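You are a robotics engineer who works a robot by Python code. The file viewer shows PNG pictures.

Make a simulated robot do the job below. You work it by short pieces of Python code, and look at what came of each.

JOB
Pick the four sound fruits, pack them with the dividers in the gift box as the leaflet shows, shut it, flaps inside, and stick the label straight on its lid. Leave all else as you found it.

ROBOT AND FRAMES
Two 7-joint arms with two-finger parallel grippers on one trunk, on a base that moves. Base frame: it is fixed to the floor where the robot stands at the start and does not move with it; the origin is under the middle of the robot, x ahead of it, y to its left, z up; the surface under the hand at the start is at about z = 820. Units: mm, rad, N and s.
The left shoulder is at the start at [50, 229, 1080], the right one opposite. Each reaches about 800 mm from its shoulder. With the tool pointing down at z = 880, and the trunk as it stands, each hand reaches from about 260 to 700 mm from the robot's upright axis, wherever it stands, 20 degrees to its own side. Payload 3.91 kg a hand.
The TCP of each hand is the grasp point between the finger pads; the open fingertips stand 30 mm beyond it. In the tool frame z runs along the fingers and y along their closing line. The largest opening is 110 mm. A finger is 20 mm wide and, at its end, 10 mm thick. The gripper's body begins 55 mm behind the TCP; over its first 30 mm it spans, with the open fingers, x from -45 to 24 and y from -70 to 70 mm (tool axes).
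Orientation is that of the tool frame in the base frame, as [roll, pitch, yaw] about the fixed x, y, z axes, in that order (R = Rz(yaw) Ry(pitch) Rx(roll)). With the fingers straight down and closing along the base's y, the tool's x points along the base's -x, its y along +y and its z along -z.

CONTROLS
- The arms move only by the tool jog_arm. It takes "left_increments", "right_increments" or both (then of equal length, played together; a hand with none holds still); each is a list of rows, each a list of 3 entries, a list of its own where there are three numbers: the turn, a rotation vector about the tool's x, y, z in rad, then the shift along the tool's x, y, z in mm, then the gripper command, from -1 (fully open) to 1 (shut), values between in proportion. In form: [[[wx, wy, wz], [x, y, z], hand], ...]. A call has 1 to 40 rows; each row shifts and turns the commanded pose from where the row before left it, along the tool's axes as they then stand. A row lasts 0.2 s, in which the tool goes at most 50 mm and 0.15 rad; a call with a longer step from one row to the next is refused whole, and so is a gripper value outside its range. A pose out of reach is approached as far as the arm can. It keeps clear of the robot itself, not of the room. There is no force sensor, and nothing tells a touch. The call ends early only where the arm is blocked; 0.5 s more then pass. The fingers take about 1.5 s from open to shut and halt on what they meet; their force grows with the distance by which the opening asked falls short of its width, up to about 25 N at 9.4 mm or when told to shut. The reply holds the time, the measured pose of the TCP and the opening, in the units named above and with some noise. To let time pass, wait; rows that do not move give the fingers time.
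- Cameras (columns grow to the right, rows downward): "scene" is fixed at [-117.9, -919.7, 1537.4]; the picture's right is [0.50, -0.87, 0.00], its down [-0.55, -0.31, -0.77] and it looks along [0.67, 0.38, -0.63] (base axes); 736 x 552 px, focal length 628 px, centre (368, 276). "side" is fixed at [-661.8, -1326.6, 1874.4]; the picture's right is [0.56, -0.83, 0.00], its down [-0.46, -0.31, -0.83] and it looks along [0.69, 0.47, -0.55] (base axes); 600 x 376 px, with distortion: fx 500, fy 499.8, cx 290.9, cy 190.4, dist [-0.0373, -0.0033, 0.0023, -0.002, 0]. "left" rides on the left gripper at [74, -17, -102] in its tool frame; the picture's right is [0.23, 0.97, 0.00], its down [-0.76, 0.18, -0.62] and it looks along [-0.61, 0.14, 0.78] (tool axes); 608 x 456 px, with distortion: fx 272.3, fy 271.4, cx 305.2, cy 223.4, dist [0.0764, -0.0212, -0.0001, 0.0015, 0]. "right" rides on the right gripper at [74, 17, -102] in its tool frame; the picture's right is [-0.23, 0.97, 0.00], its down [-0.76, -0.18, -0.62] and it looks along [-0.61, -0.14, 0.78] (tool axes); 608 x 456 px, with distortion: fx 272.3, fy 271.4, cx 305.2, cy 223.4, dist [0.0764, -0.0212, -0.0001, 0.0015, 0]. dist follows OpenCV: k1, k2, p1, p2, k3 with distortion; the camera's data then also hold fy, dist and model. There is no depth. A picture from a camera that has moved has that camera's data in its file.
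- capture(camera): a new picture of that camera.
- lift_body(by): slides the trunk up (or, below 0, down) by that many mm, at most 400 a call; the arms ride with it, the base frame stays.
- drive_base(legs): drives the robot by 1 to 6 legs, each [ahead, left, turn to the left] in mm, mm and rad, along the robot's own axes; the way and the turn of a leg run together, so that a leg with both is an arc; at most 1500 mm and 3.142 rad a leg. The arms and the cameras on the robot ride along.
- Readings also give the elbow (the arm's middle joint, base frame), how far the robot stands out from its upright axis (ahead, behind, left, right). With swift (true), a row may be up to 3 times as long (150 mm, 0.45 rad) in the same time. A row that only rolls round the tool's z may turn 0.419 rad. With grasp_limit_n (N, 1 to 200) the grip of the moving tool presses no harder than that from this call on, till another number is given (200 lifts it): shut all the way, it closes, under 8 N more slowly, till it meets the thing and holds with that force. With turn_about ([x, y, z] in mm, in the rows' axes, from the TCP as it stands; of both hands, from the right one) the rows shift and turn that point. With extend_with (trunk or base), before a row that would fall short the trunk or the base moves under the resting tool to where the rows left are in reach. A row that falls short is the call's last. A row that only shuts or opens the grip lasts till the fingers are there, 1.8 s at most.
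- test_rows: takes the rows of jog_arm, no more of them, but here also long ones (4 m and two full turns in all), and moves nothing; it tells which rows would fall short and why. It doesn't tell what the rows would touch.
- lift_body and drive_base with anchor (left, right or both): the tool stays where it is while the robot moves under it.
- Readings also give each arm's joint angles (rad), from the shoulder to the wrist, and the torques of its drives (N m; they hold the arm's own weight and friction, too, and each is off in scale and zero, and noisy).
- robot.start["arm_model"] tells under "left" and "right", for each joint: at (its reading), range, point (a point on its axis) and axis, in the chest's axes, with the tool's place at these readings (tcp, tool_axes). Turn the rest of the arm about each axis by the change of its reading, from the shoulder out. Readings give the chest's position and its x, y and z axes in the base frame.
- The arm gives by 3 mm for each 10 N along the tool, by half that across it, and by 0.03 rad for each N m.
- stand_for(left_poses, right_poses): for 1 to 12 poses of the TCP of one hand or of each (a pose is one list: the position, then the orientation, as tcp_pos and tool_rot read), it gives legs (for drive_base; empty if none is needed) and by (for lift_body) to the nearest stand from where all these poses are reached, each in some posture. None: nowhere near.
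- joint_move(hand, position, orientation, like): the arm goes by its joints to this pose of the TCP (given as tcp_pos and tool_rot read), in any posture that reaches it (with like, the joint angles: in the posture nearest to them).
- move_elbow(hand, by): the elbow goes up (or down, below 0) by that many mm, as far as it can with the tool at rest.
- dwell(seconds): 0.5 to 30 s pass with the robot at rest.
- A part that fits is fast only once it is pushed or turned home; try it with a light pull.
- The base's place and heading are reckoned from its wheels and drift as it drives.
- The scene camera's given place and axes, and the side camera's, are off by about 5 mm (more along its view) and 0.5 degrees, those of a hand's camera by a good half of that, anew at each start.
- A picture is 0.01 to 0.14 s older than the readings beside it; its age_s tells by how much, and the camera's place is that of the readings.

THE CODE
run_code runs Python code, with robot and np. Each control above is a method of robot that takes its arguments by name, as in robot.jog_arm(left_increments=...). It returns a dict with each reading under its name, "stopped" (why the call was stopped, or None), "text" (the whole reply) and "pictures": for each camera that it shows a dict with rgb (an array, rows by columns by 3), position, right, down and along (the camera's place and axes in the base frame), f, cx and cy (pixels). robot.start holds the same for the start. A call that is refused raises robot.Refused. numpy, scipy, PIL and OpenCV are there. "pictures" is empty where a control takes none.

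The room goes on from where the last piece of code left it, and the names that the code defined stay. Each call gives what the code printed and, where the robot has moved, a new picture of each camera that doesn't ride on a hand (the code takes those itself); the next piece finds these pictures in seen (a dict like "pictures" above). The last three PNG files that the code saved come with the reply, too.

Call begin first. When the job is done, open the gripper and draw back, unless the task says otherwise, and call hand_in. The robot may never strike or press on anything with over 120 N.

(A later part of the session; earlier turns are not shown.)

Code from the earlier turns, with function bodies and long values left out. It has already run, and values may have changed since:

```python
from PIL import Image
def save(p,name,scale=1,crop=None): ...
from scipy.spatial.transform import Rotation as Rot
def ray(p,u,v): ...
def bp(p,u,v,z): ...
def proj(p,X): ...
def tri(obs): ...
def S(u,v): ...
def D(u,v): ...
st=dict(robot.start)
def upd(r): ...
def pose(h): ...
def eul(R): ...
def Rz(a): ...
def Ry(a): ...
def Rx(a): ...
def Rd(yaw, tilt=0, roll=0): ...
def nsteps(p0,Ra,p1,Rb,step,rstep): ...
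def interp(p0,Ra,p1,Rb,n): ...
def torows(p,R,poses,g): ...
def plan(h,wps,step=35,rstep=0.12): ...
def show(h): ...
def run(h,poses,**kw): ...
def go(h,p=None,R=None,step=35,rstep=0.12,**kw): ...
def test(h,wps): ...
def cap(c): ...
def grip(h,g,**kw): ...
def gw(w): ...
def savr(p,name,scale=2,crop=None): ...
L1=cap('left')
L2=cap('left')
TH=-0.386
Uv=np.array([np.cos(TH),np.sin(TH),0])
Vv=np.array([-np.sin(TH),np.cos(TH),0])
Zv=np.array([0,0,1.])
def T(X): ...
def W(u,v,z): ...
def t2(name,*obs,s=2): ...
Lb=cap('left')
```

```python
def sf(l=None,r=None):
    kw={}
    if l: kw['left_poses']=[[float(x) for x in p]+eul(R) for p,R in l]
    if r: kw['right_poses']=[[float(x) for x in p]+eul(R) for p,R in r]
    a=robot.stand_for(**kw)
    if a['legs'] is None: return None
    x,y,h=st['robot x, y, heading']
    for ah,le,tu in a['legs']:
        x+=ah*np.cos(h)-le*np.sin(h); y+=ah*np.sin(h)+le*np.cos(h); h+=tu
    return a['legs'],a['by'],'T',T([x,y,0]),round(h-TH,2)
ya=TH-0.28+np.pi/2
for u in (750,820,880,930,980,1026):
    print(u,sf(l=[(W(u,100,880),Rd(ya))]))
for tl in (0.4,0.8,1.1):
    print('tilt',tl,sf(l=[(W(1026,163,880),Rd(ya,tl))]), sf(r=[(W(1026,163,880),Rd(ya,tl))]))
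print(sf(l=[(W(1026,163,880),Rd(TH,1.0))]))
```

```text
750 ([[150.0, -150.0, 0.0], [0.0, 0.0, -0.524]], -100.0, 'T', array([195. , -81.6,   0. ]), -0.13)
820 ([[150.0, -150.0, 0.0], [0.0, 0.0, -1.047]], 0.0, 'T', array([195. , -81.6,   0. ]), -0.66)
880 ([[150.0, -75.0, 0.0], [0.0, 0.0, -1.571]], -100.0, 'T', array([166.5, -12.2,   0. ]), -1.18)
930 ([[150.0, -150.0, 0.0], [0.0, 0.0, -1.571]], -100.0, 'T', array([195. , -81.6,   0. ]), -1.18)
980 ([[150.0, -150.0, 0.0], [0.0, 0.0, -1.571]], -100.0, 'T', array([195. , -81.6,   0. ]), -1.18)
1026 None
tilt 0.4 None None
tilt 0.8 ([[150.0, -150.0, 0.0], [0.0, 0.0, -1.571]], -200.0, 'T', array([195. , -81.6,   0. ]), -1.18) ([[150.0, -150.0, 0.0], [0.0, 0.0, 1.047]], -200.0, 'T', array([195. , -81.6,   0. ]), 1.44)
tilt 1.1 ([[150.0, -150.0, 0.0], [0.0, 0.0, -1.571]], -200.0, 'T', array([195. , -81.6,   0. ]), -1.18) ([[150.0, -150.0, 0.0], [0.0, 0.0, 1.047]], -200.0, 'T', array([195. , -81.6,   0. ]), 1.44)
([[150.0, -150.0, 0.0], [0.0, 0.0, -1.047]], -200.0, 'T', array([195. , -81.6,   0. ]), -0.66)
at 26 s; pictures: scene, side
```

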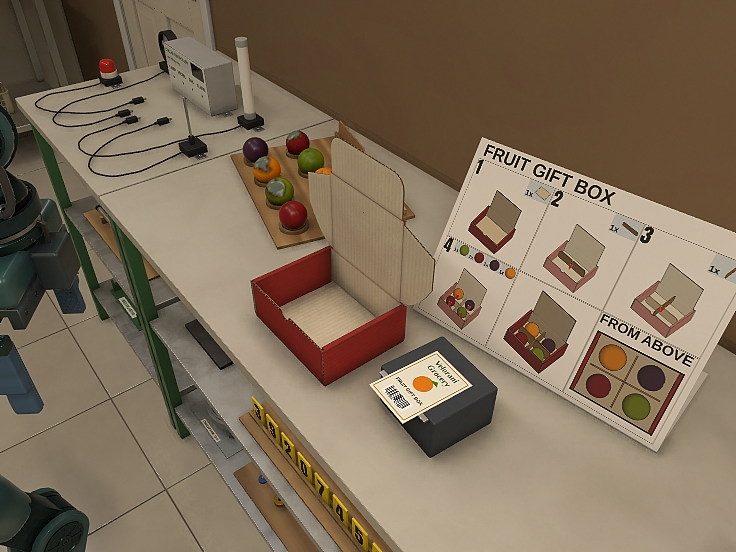

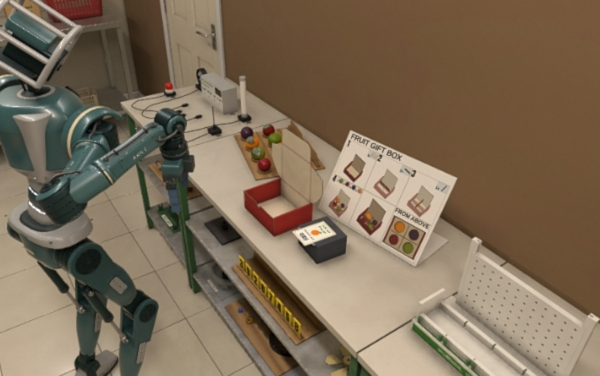

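```python
AM=robot.start['arm_model']
def fk(h,q):
    m=AM[h]; R=np.eye(3); t=np.zeros(3); pts=[]; axs=[]
    for i in range(7):
        a=np.array(m['axis'][i]); a=a/np.linalg.norm(a); p=np.array(m['point'][i])
        pts.append(R@p+t); axs.append(R@a)
        Ri=Rot.from_rotvec(a*(q[i]-m['at'][i])).as_matrix()
        t=R@(p-Ri@p)+t; R=R@Ri
    return R@np.array(m['tcp'])+t, R@np.array(m['tool_axes']).T, np.array(pts),np.array(axs)
def chest(): return np.array(st['chest position']),np.array(st['chest axes']).T
from scipy.optimize import least_squares
def ik(h,p,R,q0=None,ch=None,w=0.5):
    c,C=ch if ch is not None else chest()
    pl_=C.T@(np.array(p)-c); Rl=C.T@R
    rg=np.array(AM[h]['range']); q0=np.array(st[h+'_joint angles'] if q0 is None else q0)
    q0=np.clip(q0,rg[:,0]+.031,rg[:,1]-.031)
    def f(q):
        x,X,_,_=fk(h,q); return np.r_[x-pl_,200*Rot.from_matrix(Rl.T@X).as_rotvec(),w*(q-q0)]
    s=least_squares(f,q0,bounds=(rg[:,0]+.03,rg[:,1]-.03),max_nfev=60)
    x,X,pts,_=fk(h,s.x)
    return s.x,float(np.linalg.norm(s.fun[:6])),(C@pts.T).T+c
c,C=chest(); x,X,pts,_=fk('left',st['left_joint angles']); print(C@x+c,st['left_tcp_pos'],C@pts[3]+c,st['left_elbow'])
go('left',[330,300,1200],Rd(0)); go('right',[300,-280,1200],Rd(0)); show('left'); show('right')
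hd=TH-1.3
r=upd(robot.drive_base(legs=[[0,0,hd-st['robot x, y, heading'][2]]])); print(st['robot x, y, heading'])
def drive_to(u,v,hrel=None):
    x,y,h=st['robot x, y, heading']; d=W(u,v,0)[:2]-[x,y]
    legs=[[float(d[0]*np.cos(h)+d[1]*np.sin(h)),float(-d[0]*np.sin(h)+d[1]*np.cos(h)),0.]]
    if hrel is not None: legs.append([0,0,float(TH+hrel-h)])
    r=upd(robot.drive_base(legs=legs)); x,y,h=st['robot x, y, heading']; print('base T',T([x,y,0]),round(h-TH,3)); return r
r=drive_to(160,60); print(r['text'])
```

```text
[  78.479  479.608 1150.549] [77.4, 480.0, 1149.3] [-193.003  421.433 1226.1  ] [-193.2, 420.1, 1224.6]
left pos [ 331.1  300.7 1199.9] z [-0.009  0.005 -1.   ] y [0.001 1.    0.005] w 110.1 q [-0.14  2.16  0.46  2.13 -0.93  1.49 -2.44] chest 1230.0
right pos [ 299.7 -279.4 1198.8] z [-0.006 -0.002 -1.   ] y [-0.004  1.    -0.002] w 109.9 q [-0.08  2.14  0.48  2.24  2.24 -1.49  0.8 ] chest 1230.0
[-0.1, -2.4, -1.684]
base T [160.   61.9   0. ] -1.302
t: 37.6
left_tcp_pos: [433.2, -366.0, 1200.5]
left_tool_rot: [-3.14, -0.002, 1.452]
left_grip_width: 110.1
left_joint angles: [-0.14, 2.154, 0.454, 2.129, -0.937, 1.484, -2.435]
left_joint torques: [5.92, 6.87, 4.49, -4.82, 0.04, -0.07, 0.01]
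left_elbow: [641.1, -151.0, 1401.2]
right_tcp_pos: [-138.2, -266.2, 1199.0]
right_tool_rot: [3.141, -0.001, 1.452]
right_grip_width: 109.9
right_joint angles: [-0.073, 2.136, 0.473, 2.246, 2.239, -1.487, 0.806]
right_joint torques: [6.98, 6.63, 3.72, -3.48, -0.06, 0.02, 0.02]
right_elbow: [-317.1, -25.4, 1400.0]
trunk travel left (down, up): [-450.0, 53.0]
robot x, y, heading: [171.5, -2.9, -1.688]
stands out: [379.0, 295.0, 558.0, 560.0]
chest position: [174.6, -2.3, 1230.1]
chest axes: [[-0.1179, -0.993, 0.0001], [0.993, -0.1179, -0.0002], [0.0002, 0.0001, 1.0]]
at 38 s; pictures: scene, side
```

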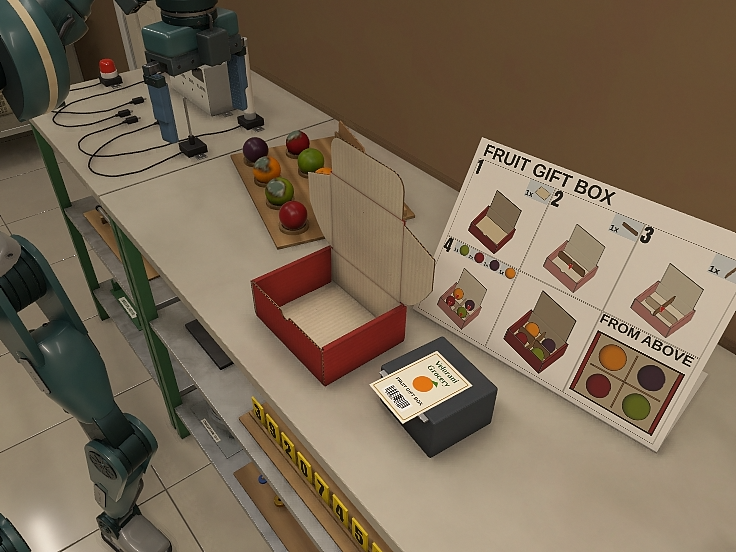

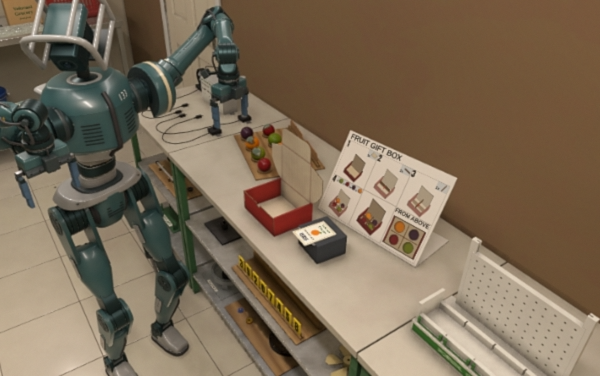

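```python
def camview(pos,target,h='left',up=None):
    pass
print(test('left',[(W(600,-400,1180),Rd(TH-0.5,0.5))]))
go('left',W(580,-380,1200),Rd(TH-0.5,0.3)); show('left')
B1=cap('left'); save(B1,'a.png',2)
go('left',W(680,-480,1120),Rd(TH-0.35,0.75)); show('left')
B2=cap('left'); Image.fromarray(B2['rgb'][::-1,::-1]).resize((1824,1368),Image.LANCZOS).save('b.png')
```

```text
every row is in reach
  off by [ 2.5 -1.4 -1.3] 0.008
left pos [ 396.8 -571.8 1198.7] z [ 0.185 -0.222 -0.957] y [0.774 0.633 0.002] w 110.1 q [-0.78  2.51  0.83  1.49 -1.23  1.41 -1.71] chest 1230.3
  off by [-11.6  29.4  16.8] 0.092
left pos [ 437.7 -671.3 1136.8] z [ 0.445 -0.425 -0.788] y [0.692 0.722 0.001] w 110.1 q [-1.15  2.57  1.01  1.25 -1.8   1.36 -1.55] chest 1227.9
at 41 s; pictures: scene, side, a.png, b.png
```

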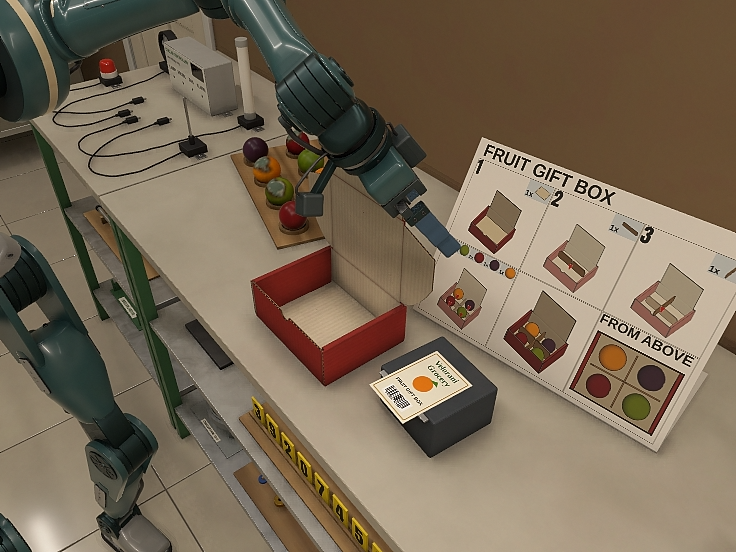

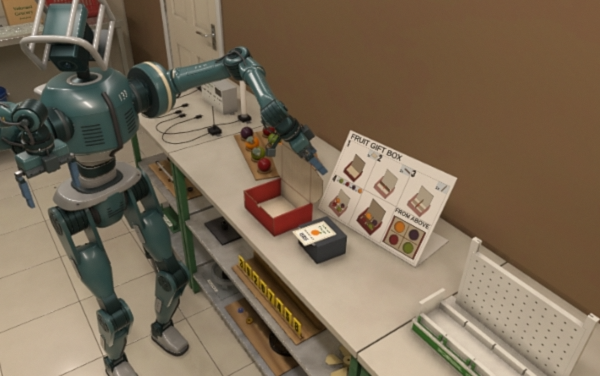

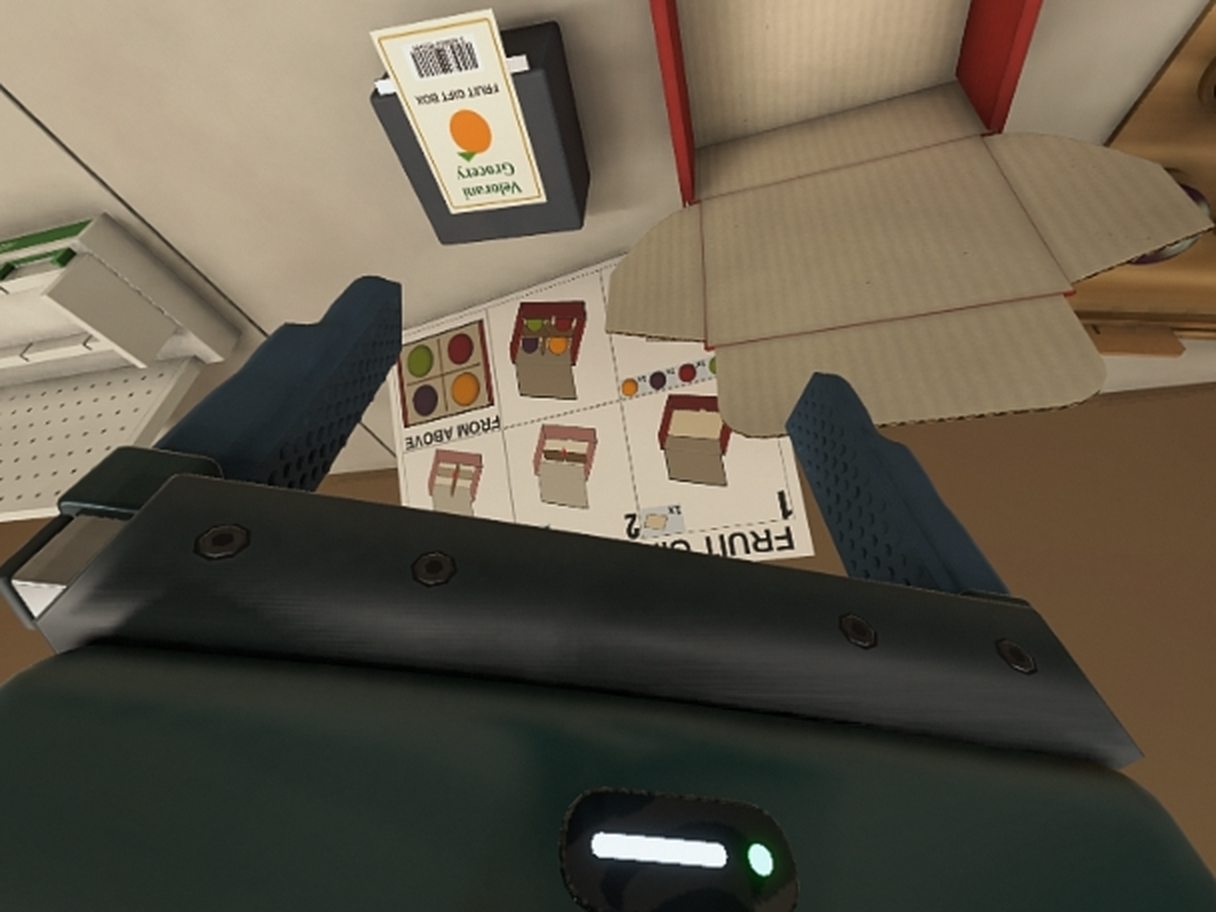

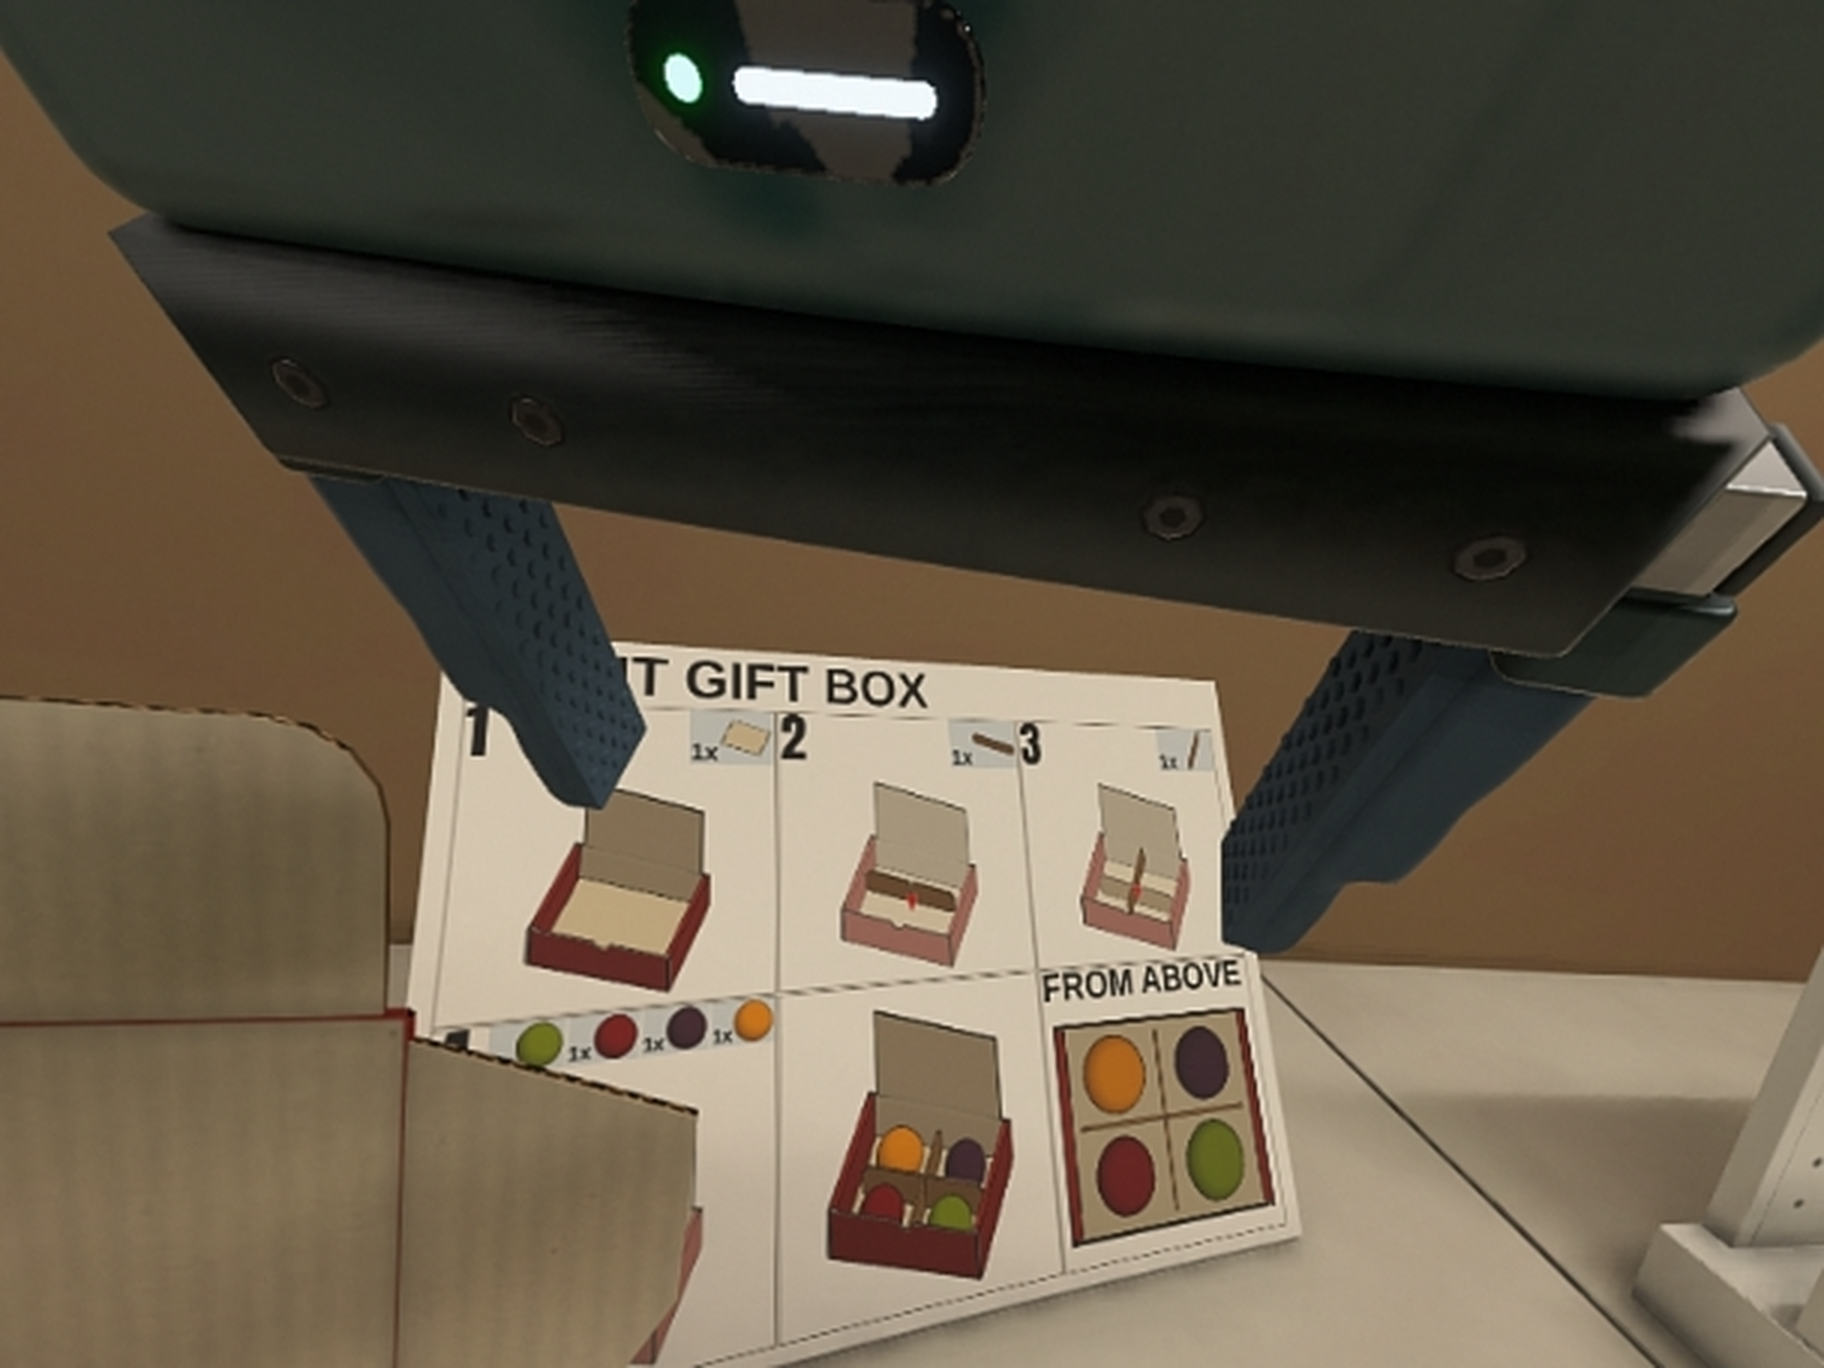

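```python
go('left',W(560,-380,1220),Rd(TH-0.5,0.3)); show('left')
rng=np.random.default_rng(0)
def iks(h,p,R,ch=None,n=25):
    rg=np.array(AM[h]['range']); out=[]
    for i in range(n):
        q,e,pts=ik(h,p,R,rng.uniform(rg[:,0],rg[:,1]),ch,w=0.05)
        if e<1: out.append((q,pts))
    out.sort(key=lambda a:a[0][0])
    for q,pts in out:
        print(q.round(2),'elbowT',T(pts[3]),'marg',round(float(np.min(np.minimum(q-rg[:,0],rg[:,1]-q))),2))
def chs(u,v,hrel,z): return W(u,v,z),Rz(TH+hrel)
ch=chs(190,100,-1.35,1080)
for nm,p,R in [('A',W(1020,150,890),Rd(TH-0.28+np.pi/2,0.3)),('A2',W(1010,120,890),Rd(TH-0.28-np.pi/2,0.0)),('box',W(644,-276,890),Rd(TH+np.pi/2,0.3)),('box',W(644,-276,890),Rd(TH-np.pi/2,0.))]:
    print(nm); iks('left',p,R,ch,12)
```

```text
left pos [ 375.3 -563.7 1220.9] z [ 0.189 -0.231 -0.954] y [0.775 0.631 0.001] w 110.1 q [-0.95  2.46  1.18  1.49 -1.41  1.62 -1.63] chest 1231.2
A
[-1.05  1.4   1.22  0.77 -2.05  1.66 -1.48] elbowT [ 720.3  193.3 1057.8] marg 0.1
[-0.83  2.08 -1.11  0.77  0.14  1.09 -1.88] elbowT [ 720.7   60.1 1164. ] marg 0.32
[-0.68  2.04 -1.04  0.77 -0.11  1.09 -1.79] elbowT [ 720.9   79.9 1170.1] marg 0.47
[-0.15  1.29  0.91  0.77 -2.64  1.82 -1.64] elbowT [ 719.3  166.4 1007.2] marg 0.18
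[ 0.19  1.82 -0.93  0.77 -1.15  1.31 -1.47] elbowT [ 721.3  167.7 1142.8] marg 0.7
[ 1.28  0.97  1.43  0.77  1.72  1.53 -2.22] elbowT [ 718.3   10.5 1037. ] marg 0.48
[ 1.61  0.96  1.64  0.77  1.24  1.34 -2.2 ] elbowT [ 719.     2.8 1085.3] marg 0.67
[ 1.88  0.98  1.8   0.77 -2.3  -1.2   1.03] elbowT [ 719.6   14.5 1122.6] marg 0.56
[ 1.94  0.99  1.83  0.77  0.74  1.18 -2.09] elbowT [ 719.8   19.3 1130.3] marg 0.73
[ 2.94  1.84 -2.23  0.77  0.55 -1.81  1.52] elbowT [ 719.4  169.5 1010.5] marg 0.03
[ 2.94  1.84 -2.23  0.77  0.55 -1.81  1.52] elbowT [ 719.4  169.5 1010.5] marg 0.03
A2
[-0.81  1.38  1.18  0.71  1.21 -1.7  -1.55] elbowT [ 719.8  191.7 1047.3] marg 0.3
[-0.41  1.34  1.04  0.71  0.95 -1.79 -1.59] elbowT [ 720.2  180.1 1027. ] marg 0.22
[-0.39  1.34  1.04  0.71 -2.2   1.79  1.55] elbowT [ 720.2  179.4 1026.1] marg 0.22
[1.47 1.03 1.51 0.71 1.72 1.63 0.9 ] elbowT [ 725.2   24.7 1066.6] marg 0.38
[ 1.62  1.03  1.6   0.71 -1.64 -1.54 -2.24] elbowT [ 725.2   23.9 1086.5] marg 0.46
[ 1.83  1.73 -1.71  0.71 -1.68  1.61  1.62] elbowT [ 719.7  197.4 1069.4] marg 0.39
[ 2.21  1.09  1.91  0.71 -2.49 -1.28 -2.1 ] elbowT [ 724.    60.3 1151. ] marg 0.37
box
[-1.12  2.31  0.82  1.43 -1.14  1.53  0.19] elbowT [ 683.2  -48.7 1163.7] marg 0.03
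[-1.    2.41  0.59  1.43 -0.99  1.41  0.13] elbowT [ 665.2  -58.4 1194. ] marg 0.15
[-0.93  2.51  0.41  1.43 -0.84  1.32  0.05] elbowT [ 644.8  -69.2 1217.3] marg 0.06
[ 1.34  0.93 -1.24  1.43 -1.65  1.98  0.27] elbowT [ 699.   -38.3 1039.7] marg 0.03
[ 2.08 -0.22  2.43  1.43  0.59  1.2  -0.88] elbowT [ 431.2 -177.4 1216.9] marg 0.13
[ 2.09 -0.22  2.44  1.43  0.59  1.2  -0.88] elbowT [ 431.5 -177.2 1217.3] marg 0.13
box
[ 1.56  1.13 -1.56  1.68  1.57 -1.58  0.33] elbowT [ 722.6   14.2 1078.6] marg 0.43
[ 2.    1.07 -2.14  1.68  1.75 -1.37  0.31] elbowT [ 715.8   10.3 1137.3] marg 0.43
[ 2.05 -0.37  2.21  1.68  1.13  1.11  1.86] elbowT [ 387.7 -180.7 1205. ] marg 0.03
[ 2.05 -0.37  2.21  1.68  1.13  1.11  1.86] elbowT [ 387.7 -180.7 1205. ] marg 0.03
[ 2.15  1.01 -2.37  1.68 -1.29  1.26 -2.85] elbowT [ 707.3    5.3 1165.2] marg 0.15
[ 2.26 -0.16  2.54  1.68  0.76  0.87  2.07] elbowT [ 440.5 -149.9 1261.9] marg 0.03
at 42 s; pictures: scene, side
```

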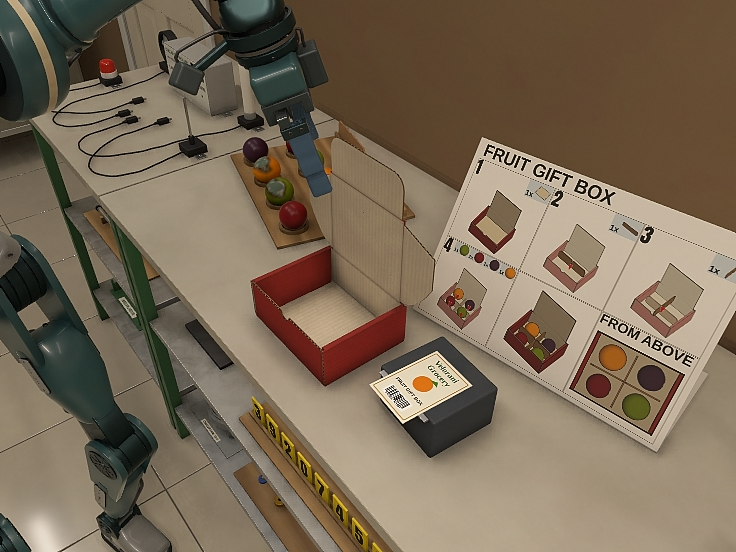

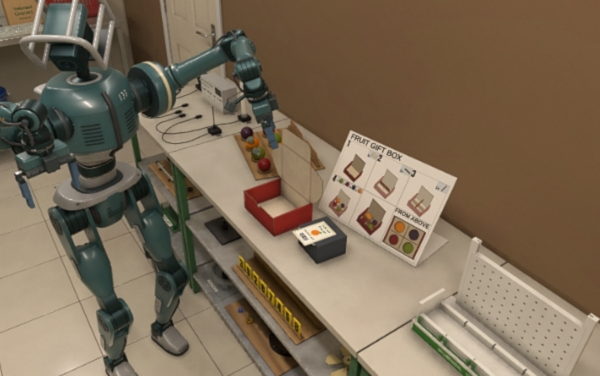

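```python
def jm(h,p,R,like=None):
    kw={} if like is None else {'like':[float(a) for a in like]}
    r=upd(robot.joint_move(hand=h,position=[float(a) for a in p],orientation=eul(R),**kw)); show(h); return r
go('left',W(520,-250,1270),Rd(TH-0.2,0.1)); show('left')
q,e,pts=ik('left',W(520,-270,1250),Rd(TH,0),[2.0,1.0,-1.8,1.8,-1.3,1.5,-1.3]); print(q,e,T(pts[3]))
jm('left',W(520,-270,1250),Rd(TH,0),q)
go('left',W(560,-270,1100),Rd(TH,0)); show('left')
C1=cap('left'); save(C1,'a.png',2)
```

```text
left pos [ 388.  -427.5 1269.9] z [ 0.086 -0.059 -0.995] y [ 0.554  0.833 -0.002] w 110.1 q [-0.66  2.26  1.15  1.81 -1.06  1.79 -1.19] chest 1231.7
[ 2.235  0.911 -1.765  1.749 -1.111  1.827 -0.981] 0.0007148107523839877 [ 665.3  -20.8 1355.3]
left pos [ 380.2 -446.8 1250.8] z [-0.005  0.    -1.   ] y [ 0.376  0.927 -0.002] w 110.1 q [ 2.18  0.92 -1.7   1.74 -1.13  1.86 -0.97] chest 1229.8
left pos [ 418.5 -459.  1098.7] z [ 0.008  0.002 -1.   ] y [0.379 0.925 0.005] w 110.1 q [ 1.93  1.09 -1.83  1.91 -1.4   1.59 -1.04] chest 1229.9
at 51 s; pictures: scene, side, a.png
```

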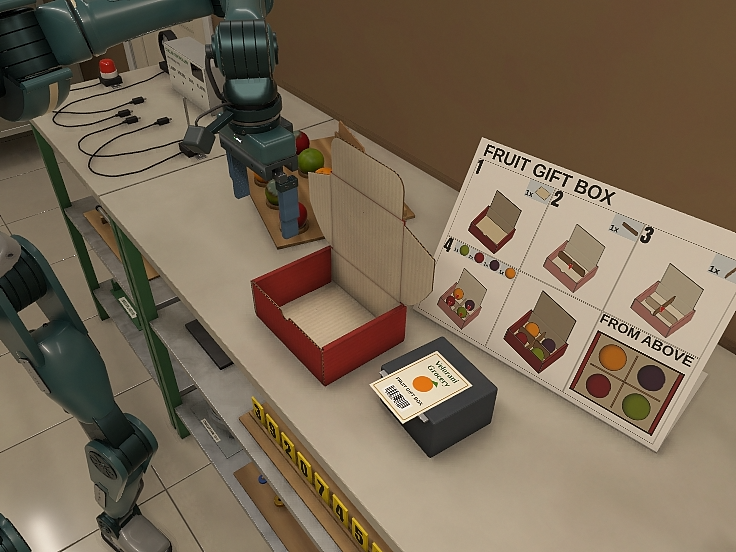

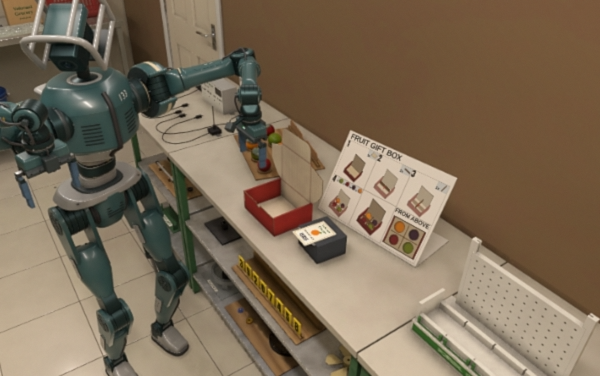

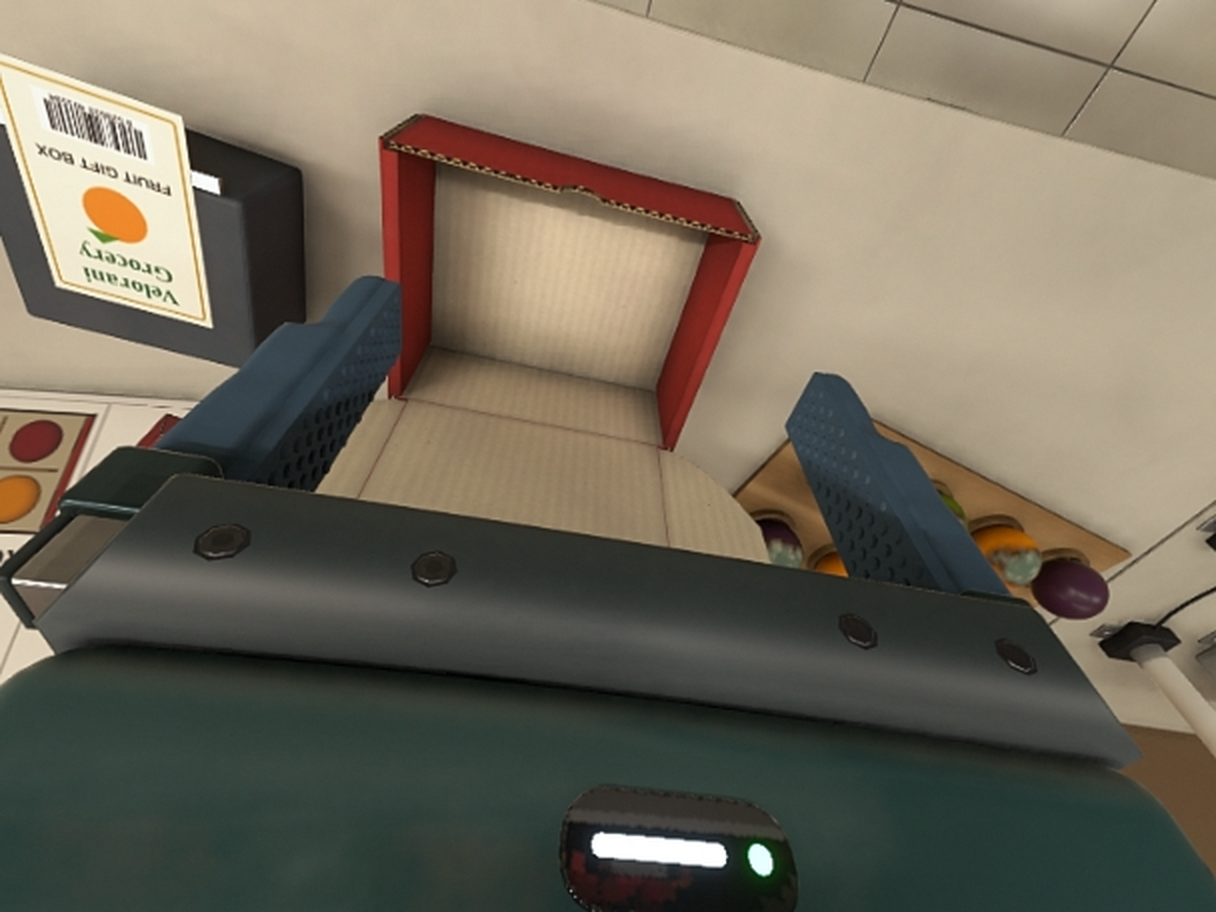

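```python
def b2(p,u,v,z,s=2): return T(bp(p,(u+.5)/s-.5,(v+.5)/s-.5,z))
for u,v in [(600,1),(866,81),(1064,135),(1214,177)]: print('edge',b2(C1,u,v,824))
for u,v in [(380,140),(761,238),(671,449),(389,398)]: print('rim',b2(C1,u,v,900))
for u,v in [(417,114),(738,201)]: print('foot',b2(C1,u,v,824))
t2('hingeL',(C1,671,449),(B1,1002,132))
t2('hingeR',(C1,389,398),(B1,684,204))
print(T(st['chest position']),st['robot x, y, heading'])
```

```text
edge [ 488.9 -289.2  824. ]
edge [ 490.1 -136.3  824. ]
edge [491.2 -10.6 824. ]
edge [492.9  92.7 824. ]
rim [ 560.7 -379.7  900. ]
rim [ 561.8 -184.4  900. ]
rim [ 712.2 -188.2  900. ]
rim [ 711.8 -380.7  900. ]
foot [ 561.5 -382.2  824. ]
foot [ 563.2 -182.4  824. ]
hingeL [ 587.1 -441.7  905. ] T [ 710.1 -188.1  905. ] [1.9, 1.9]
hingeR [ 512.3 -617.   906.3] T [ 706.9 -378.7  906.3] [0.1, 0.1]
[ 163.    63.2 1229.9] [171.7, -2.9, -1.688]
at 51 s; pictures: none, as the robot has not moved
```

```python
r=drive_to(185,100,-1.35)
go('left',W(600,-100,1150),Rd(TH+0.3,0.1)); 
go('left',W(800,50,1080),Rd(TH-0.28,0.15)); show('left')
upd(robot.lift_body(by=-60))
go('left',W(880,80,980),Rd(TH-0.28,0.25)); show('left'); print(T(st['left_elbow']))
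D1=cap('left'); save(D1,'a.png',2)
```

```text
base T [192.5 102.1   0. ] -1.349
  off by [-1.6  2.7 -0.4] 0.005
left pos [ 761.6 -256.9 1078.8] z [ 0.116 -0.088 -0.989] y [0.622 0.783 0.004] w 110.1 q [ 1.67  2.2  -1.5   2.02 -1.67  1.65 -2.27] chest 1231.5
left pos [ 844.5 -257.1  979.1] z [ 0.191 -0.161 -0.968] y [ 0.622  0.783 -0.007] w 110.1 q [ 1.65  2.21 -1.6   1.79 -1.76  1.41 -2.48] chest 1164.8
[ 642.3  325.3 1150. ]
at 59 s; pictures: scene, side, a.png
```

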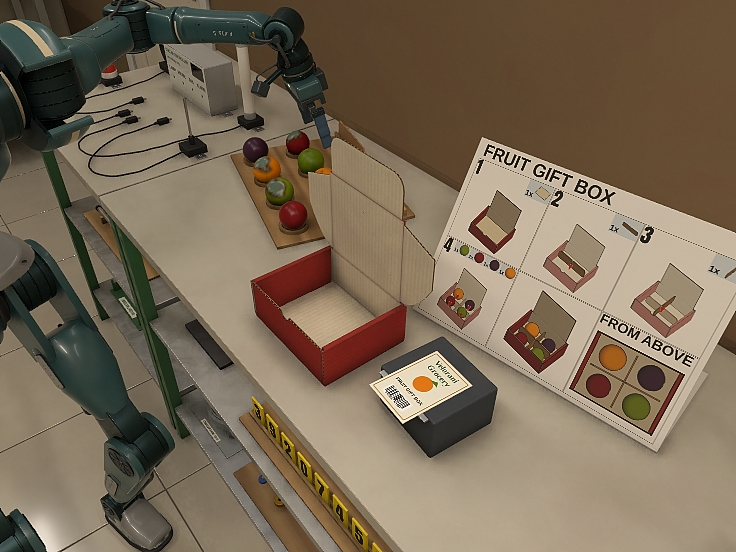

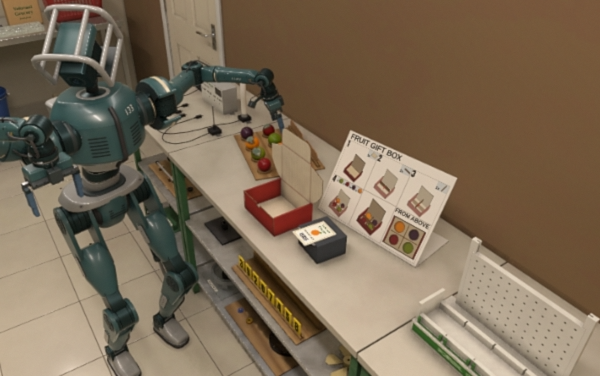

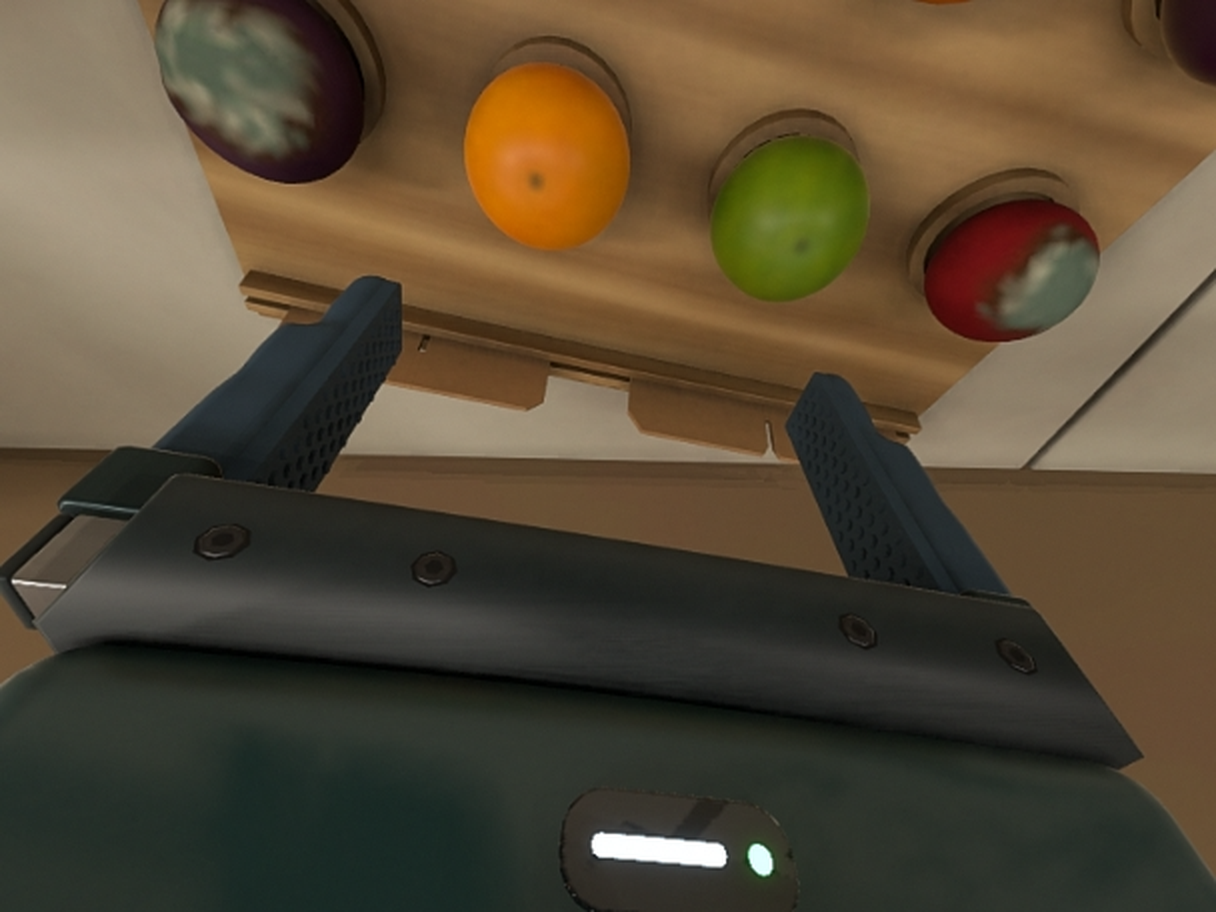

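```python
go('left',W(990,150,945),Rd(TH-0.28,0.55)); show('left')
D2=cap('left'); save(D2,'a.png',4,(130,0,480,260))
go('left',W(950,-10,945),Rd(TH-0.28,0.55)); show('left')
D3=cap('left'); save(D3,'b.png',4,(130,0,480,260))
```

```text
left pos [ 975.6 -234.   946.1] z [ 0.416 -0.32  -0.851] y [0.617 0.787 0.006] w 110.1 q [ 1.76  2.23 -1.78  1.45 -1.88  0.98 -2.77] chest 1168.7
left pos [ 874.1 -366.4  945.4] z [ 0.413 -0.322 -0.852] y [0.615 0.789 0.001] w 110.1 q [ 1.78  1.97 -1.88  1.65 -2.09  1.08 -2.24] chest 1168.5
at 61 s; pictures: scene, side, a.png, b.png
```

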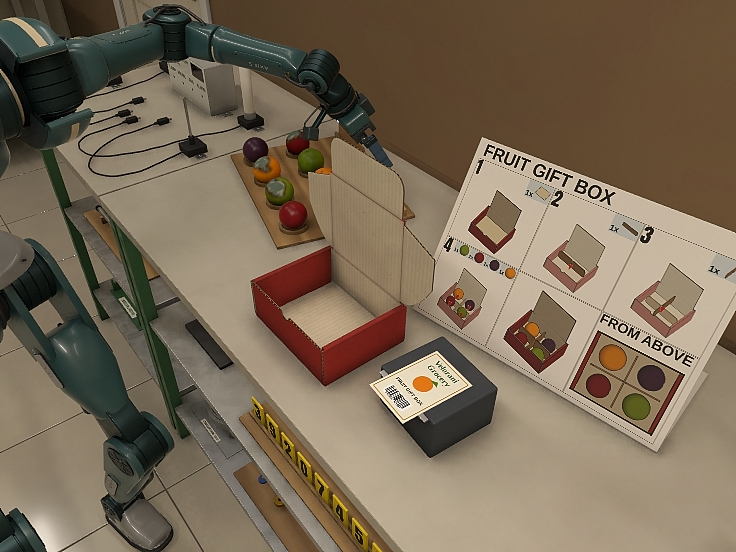

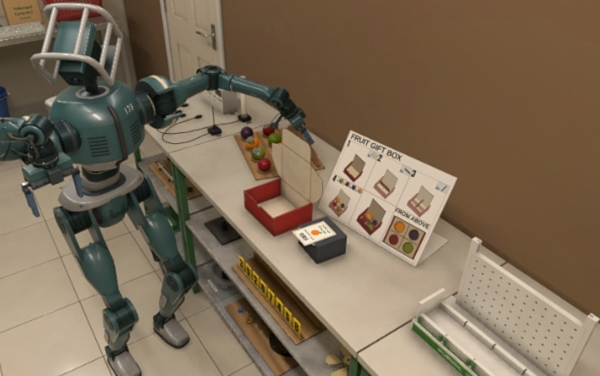

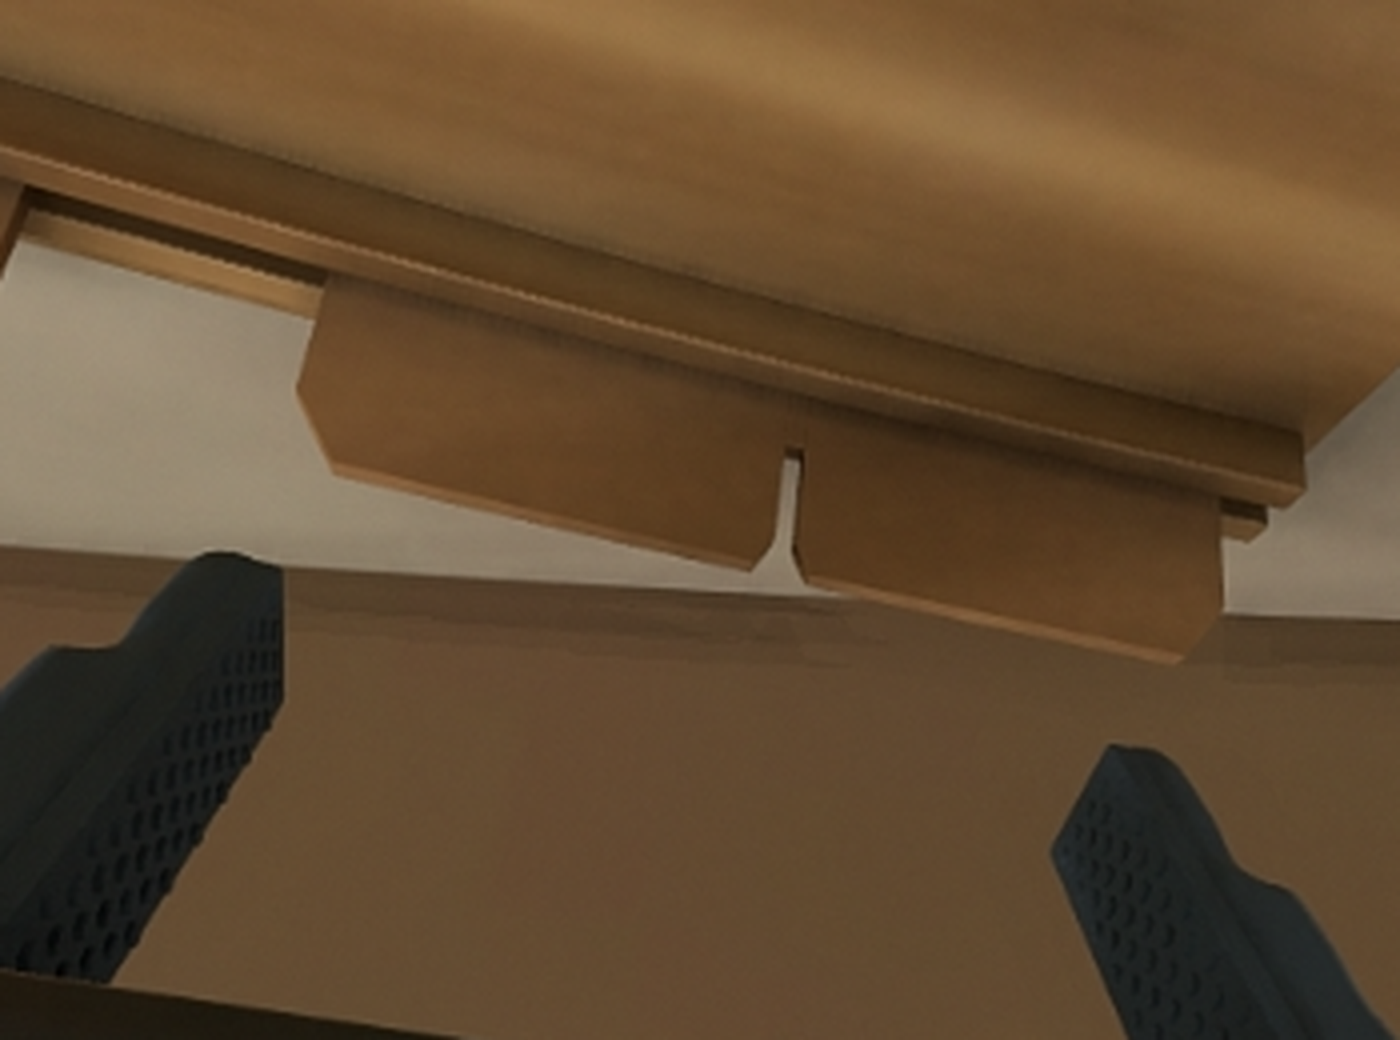

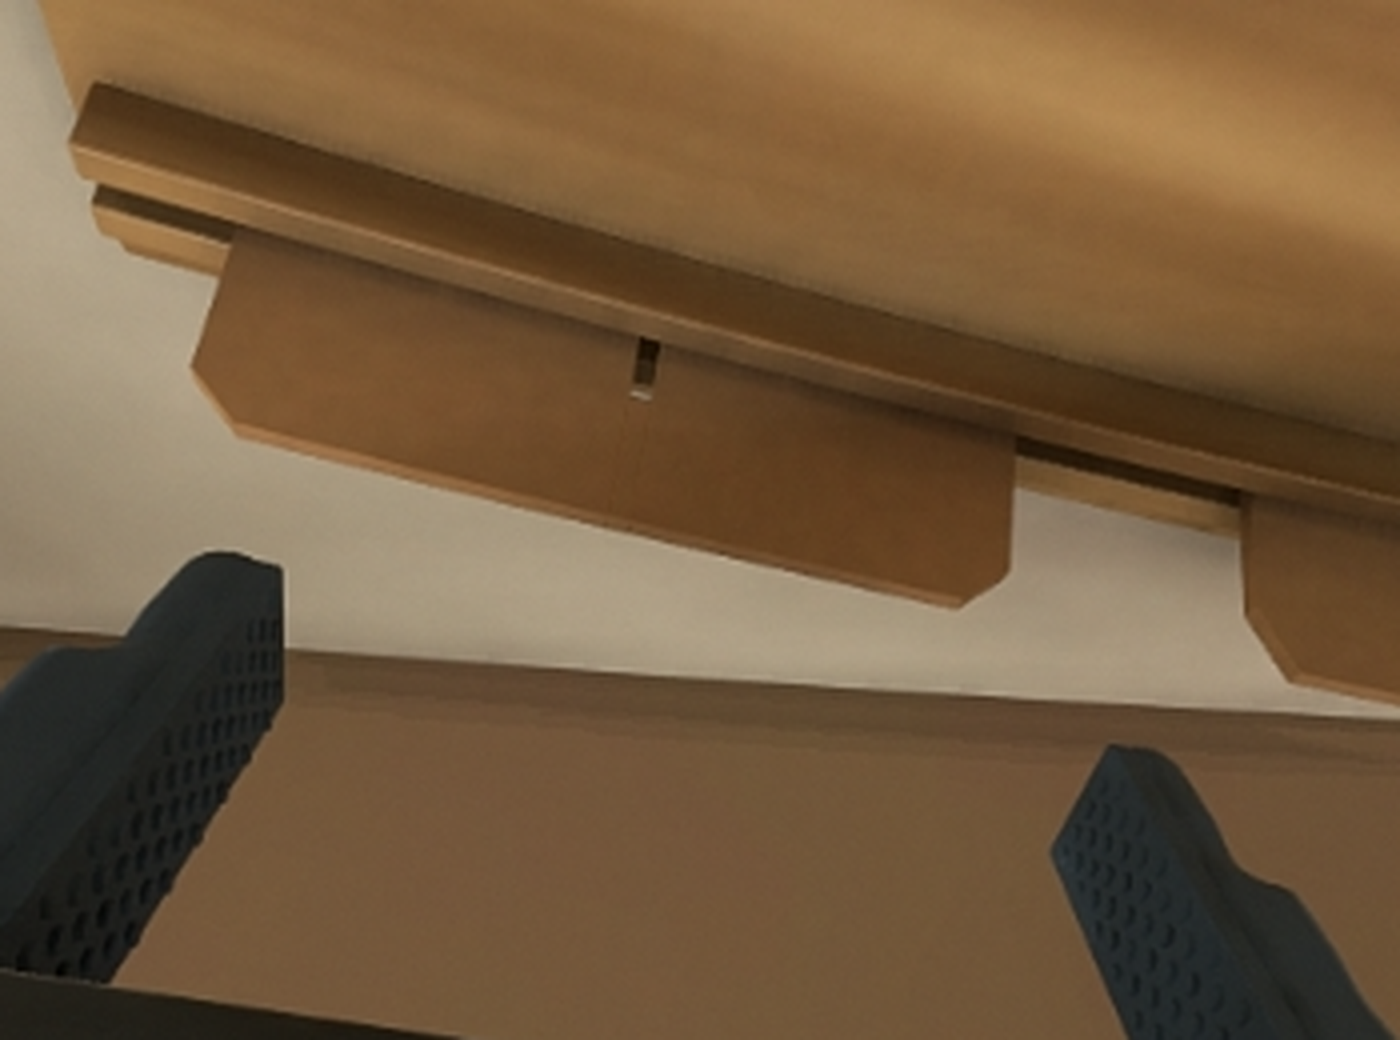

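```python
def capp(h,n=1):
    r=upd(robot.dwell(seconds=0.5))
    p=cap(h); p['tcp']=pose(h); p['w']=st[h+'_grip_width']; return p
go('left',W(880,80,1000),Rd(TH-0.28,0.2))
CV=[]
tg=W(850,110,865)
for ya_,tl,d,off in [(-0.2,0.3,150,(0,0)),(0.3,0.0,120,(0,-30)),(0.8,0.3,170,(-20,20)),(1.3,0.0,110,(-20,30)),(1.8,0.2,160,(-30,0)),(2.3,-0.1,120,(-30,30)),(2.8,0.0,170,(-40,30)),(3.3,-0.1,120,(-60,20)),(2.5,0.2,130,(-80,20)),(1.5,-0.15,180,(-50,60)),(0.6,0.4,130,(-60,50)),(0,-0.1,170,(-60,0))]:
    R=Rd(TH+ya_,tl); p=tg+W(off[0],off[1],0)-d*R[:,2]
    tx=test('left',[(p,R)])
    if 'every row' not in tx: print('skip',ya_,tx); continue
    go('left',p,R); CV.append(capp('left')); print(np.round(st['left_joint angles'],2),T(st['left_elbow']))
def sheet(P,name,cols=4,crop=(0,0,608,290),s=0.8):
    w=int((crop[2]-crop[0])*s); h=int((crop[3]-crop[1])*s)
    im=Image.new('RGB',(w*cols,h*((len(P)+cols-1)//cols)))
    for i,p in enumerate(P): im.paste(Image.fromarray(p['rgb'] if isinstance(p,dict) else p).crop(crop).resize((w,h),Image.LANCZOS),(w*(i%cols),h*(i//cols)))
    im.save(name)
sheet(CV,'a.png',3,s=1)
```

```text
  off by [-2.8 -1.7  1.5] 0.009
[ 1.7   2.45 -1.51  2.13 -1.8   1.54 -2.33] [ 577.7  365.8 1142. ]
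[ 1.75  2.14 -1.63  1.71 -1.65  1.67 -1.92] [ 656.4  307.  1147.3]
[ 1.43  2.24 -1.39  2.09 -1.73  1.72 -1.16] [ 632.5  328.9 1200.5]
[ 1.58  2.32 -1.61  1.8  -1.59  1.54 -1.01] [ 611.5  346.3 1175. ]
[ 1.35  2.08 -1.35  1.75 -1.52  1.77 -0.31] [ 667.3  289.  1204.3]
[ 1.49  2.45 -1.54  1.92 -1.52  1.43 -0.02] [ 580.   369.3 1185.7]
[ 1.4   2.38 -1.38  1.87 -1.44  1.6   0.52] [ 596.4  354.7 1212.6]
[ 1.42  2.45 -1.53  2.1  -1.59  1.42  1.17] [ 582.2  364.4 1206.7]
[ 1.36  2.23 -1.47  1.85 -1.4   1.66  0.32] [ 636.2  325.9 1202.6]
[ 1.55  2.55 -1.38  1.82 -1.38  1.66 -0.99] [ 554.4  381.8 1178.6]
[ 1.4   2.45 -1.56  2.37 -1.93  1.54 -1.23] [ 579.9  368.3 1209.2]
[ 1.42  2.27 -1.36  1.81 -1.37  1.7  -2.23] [ 624.2  334.6 1200. ]
at 88 s; pictures: scene, side, a.png
```

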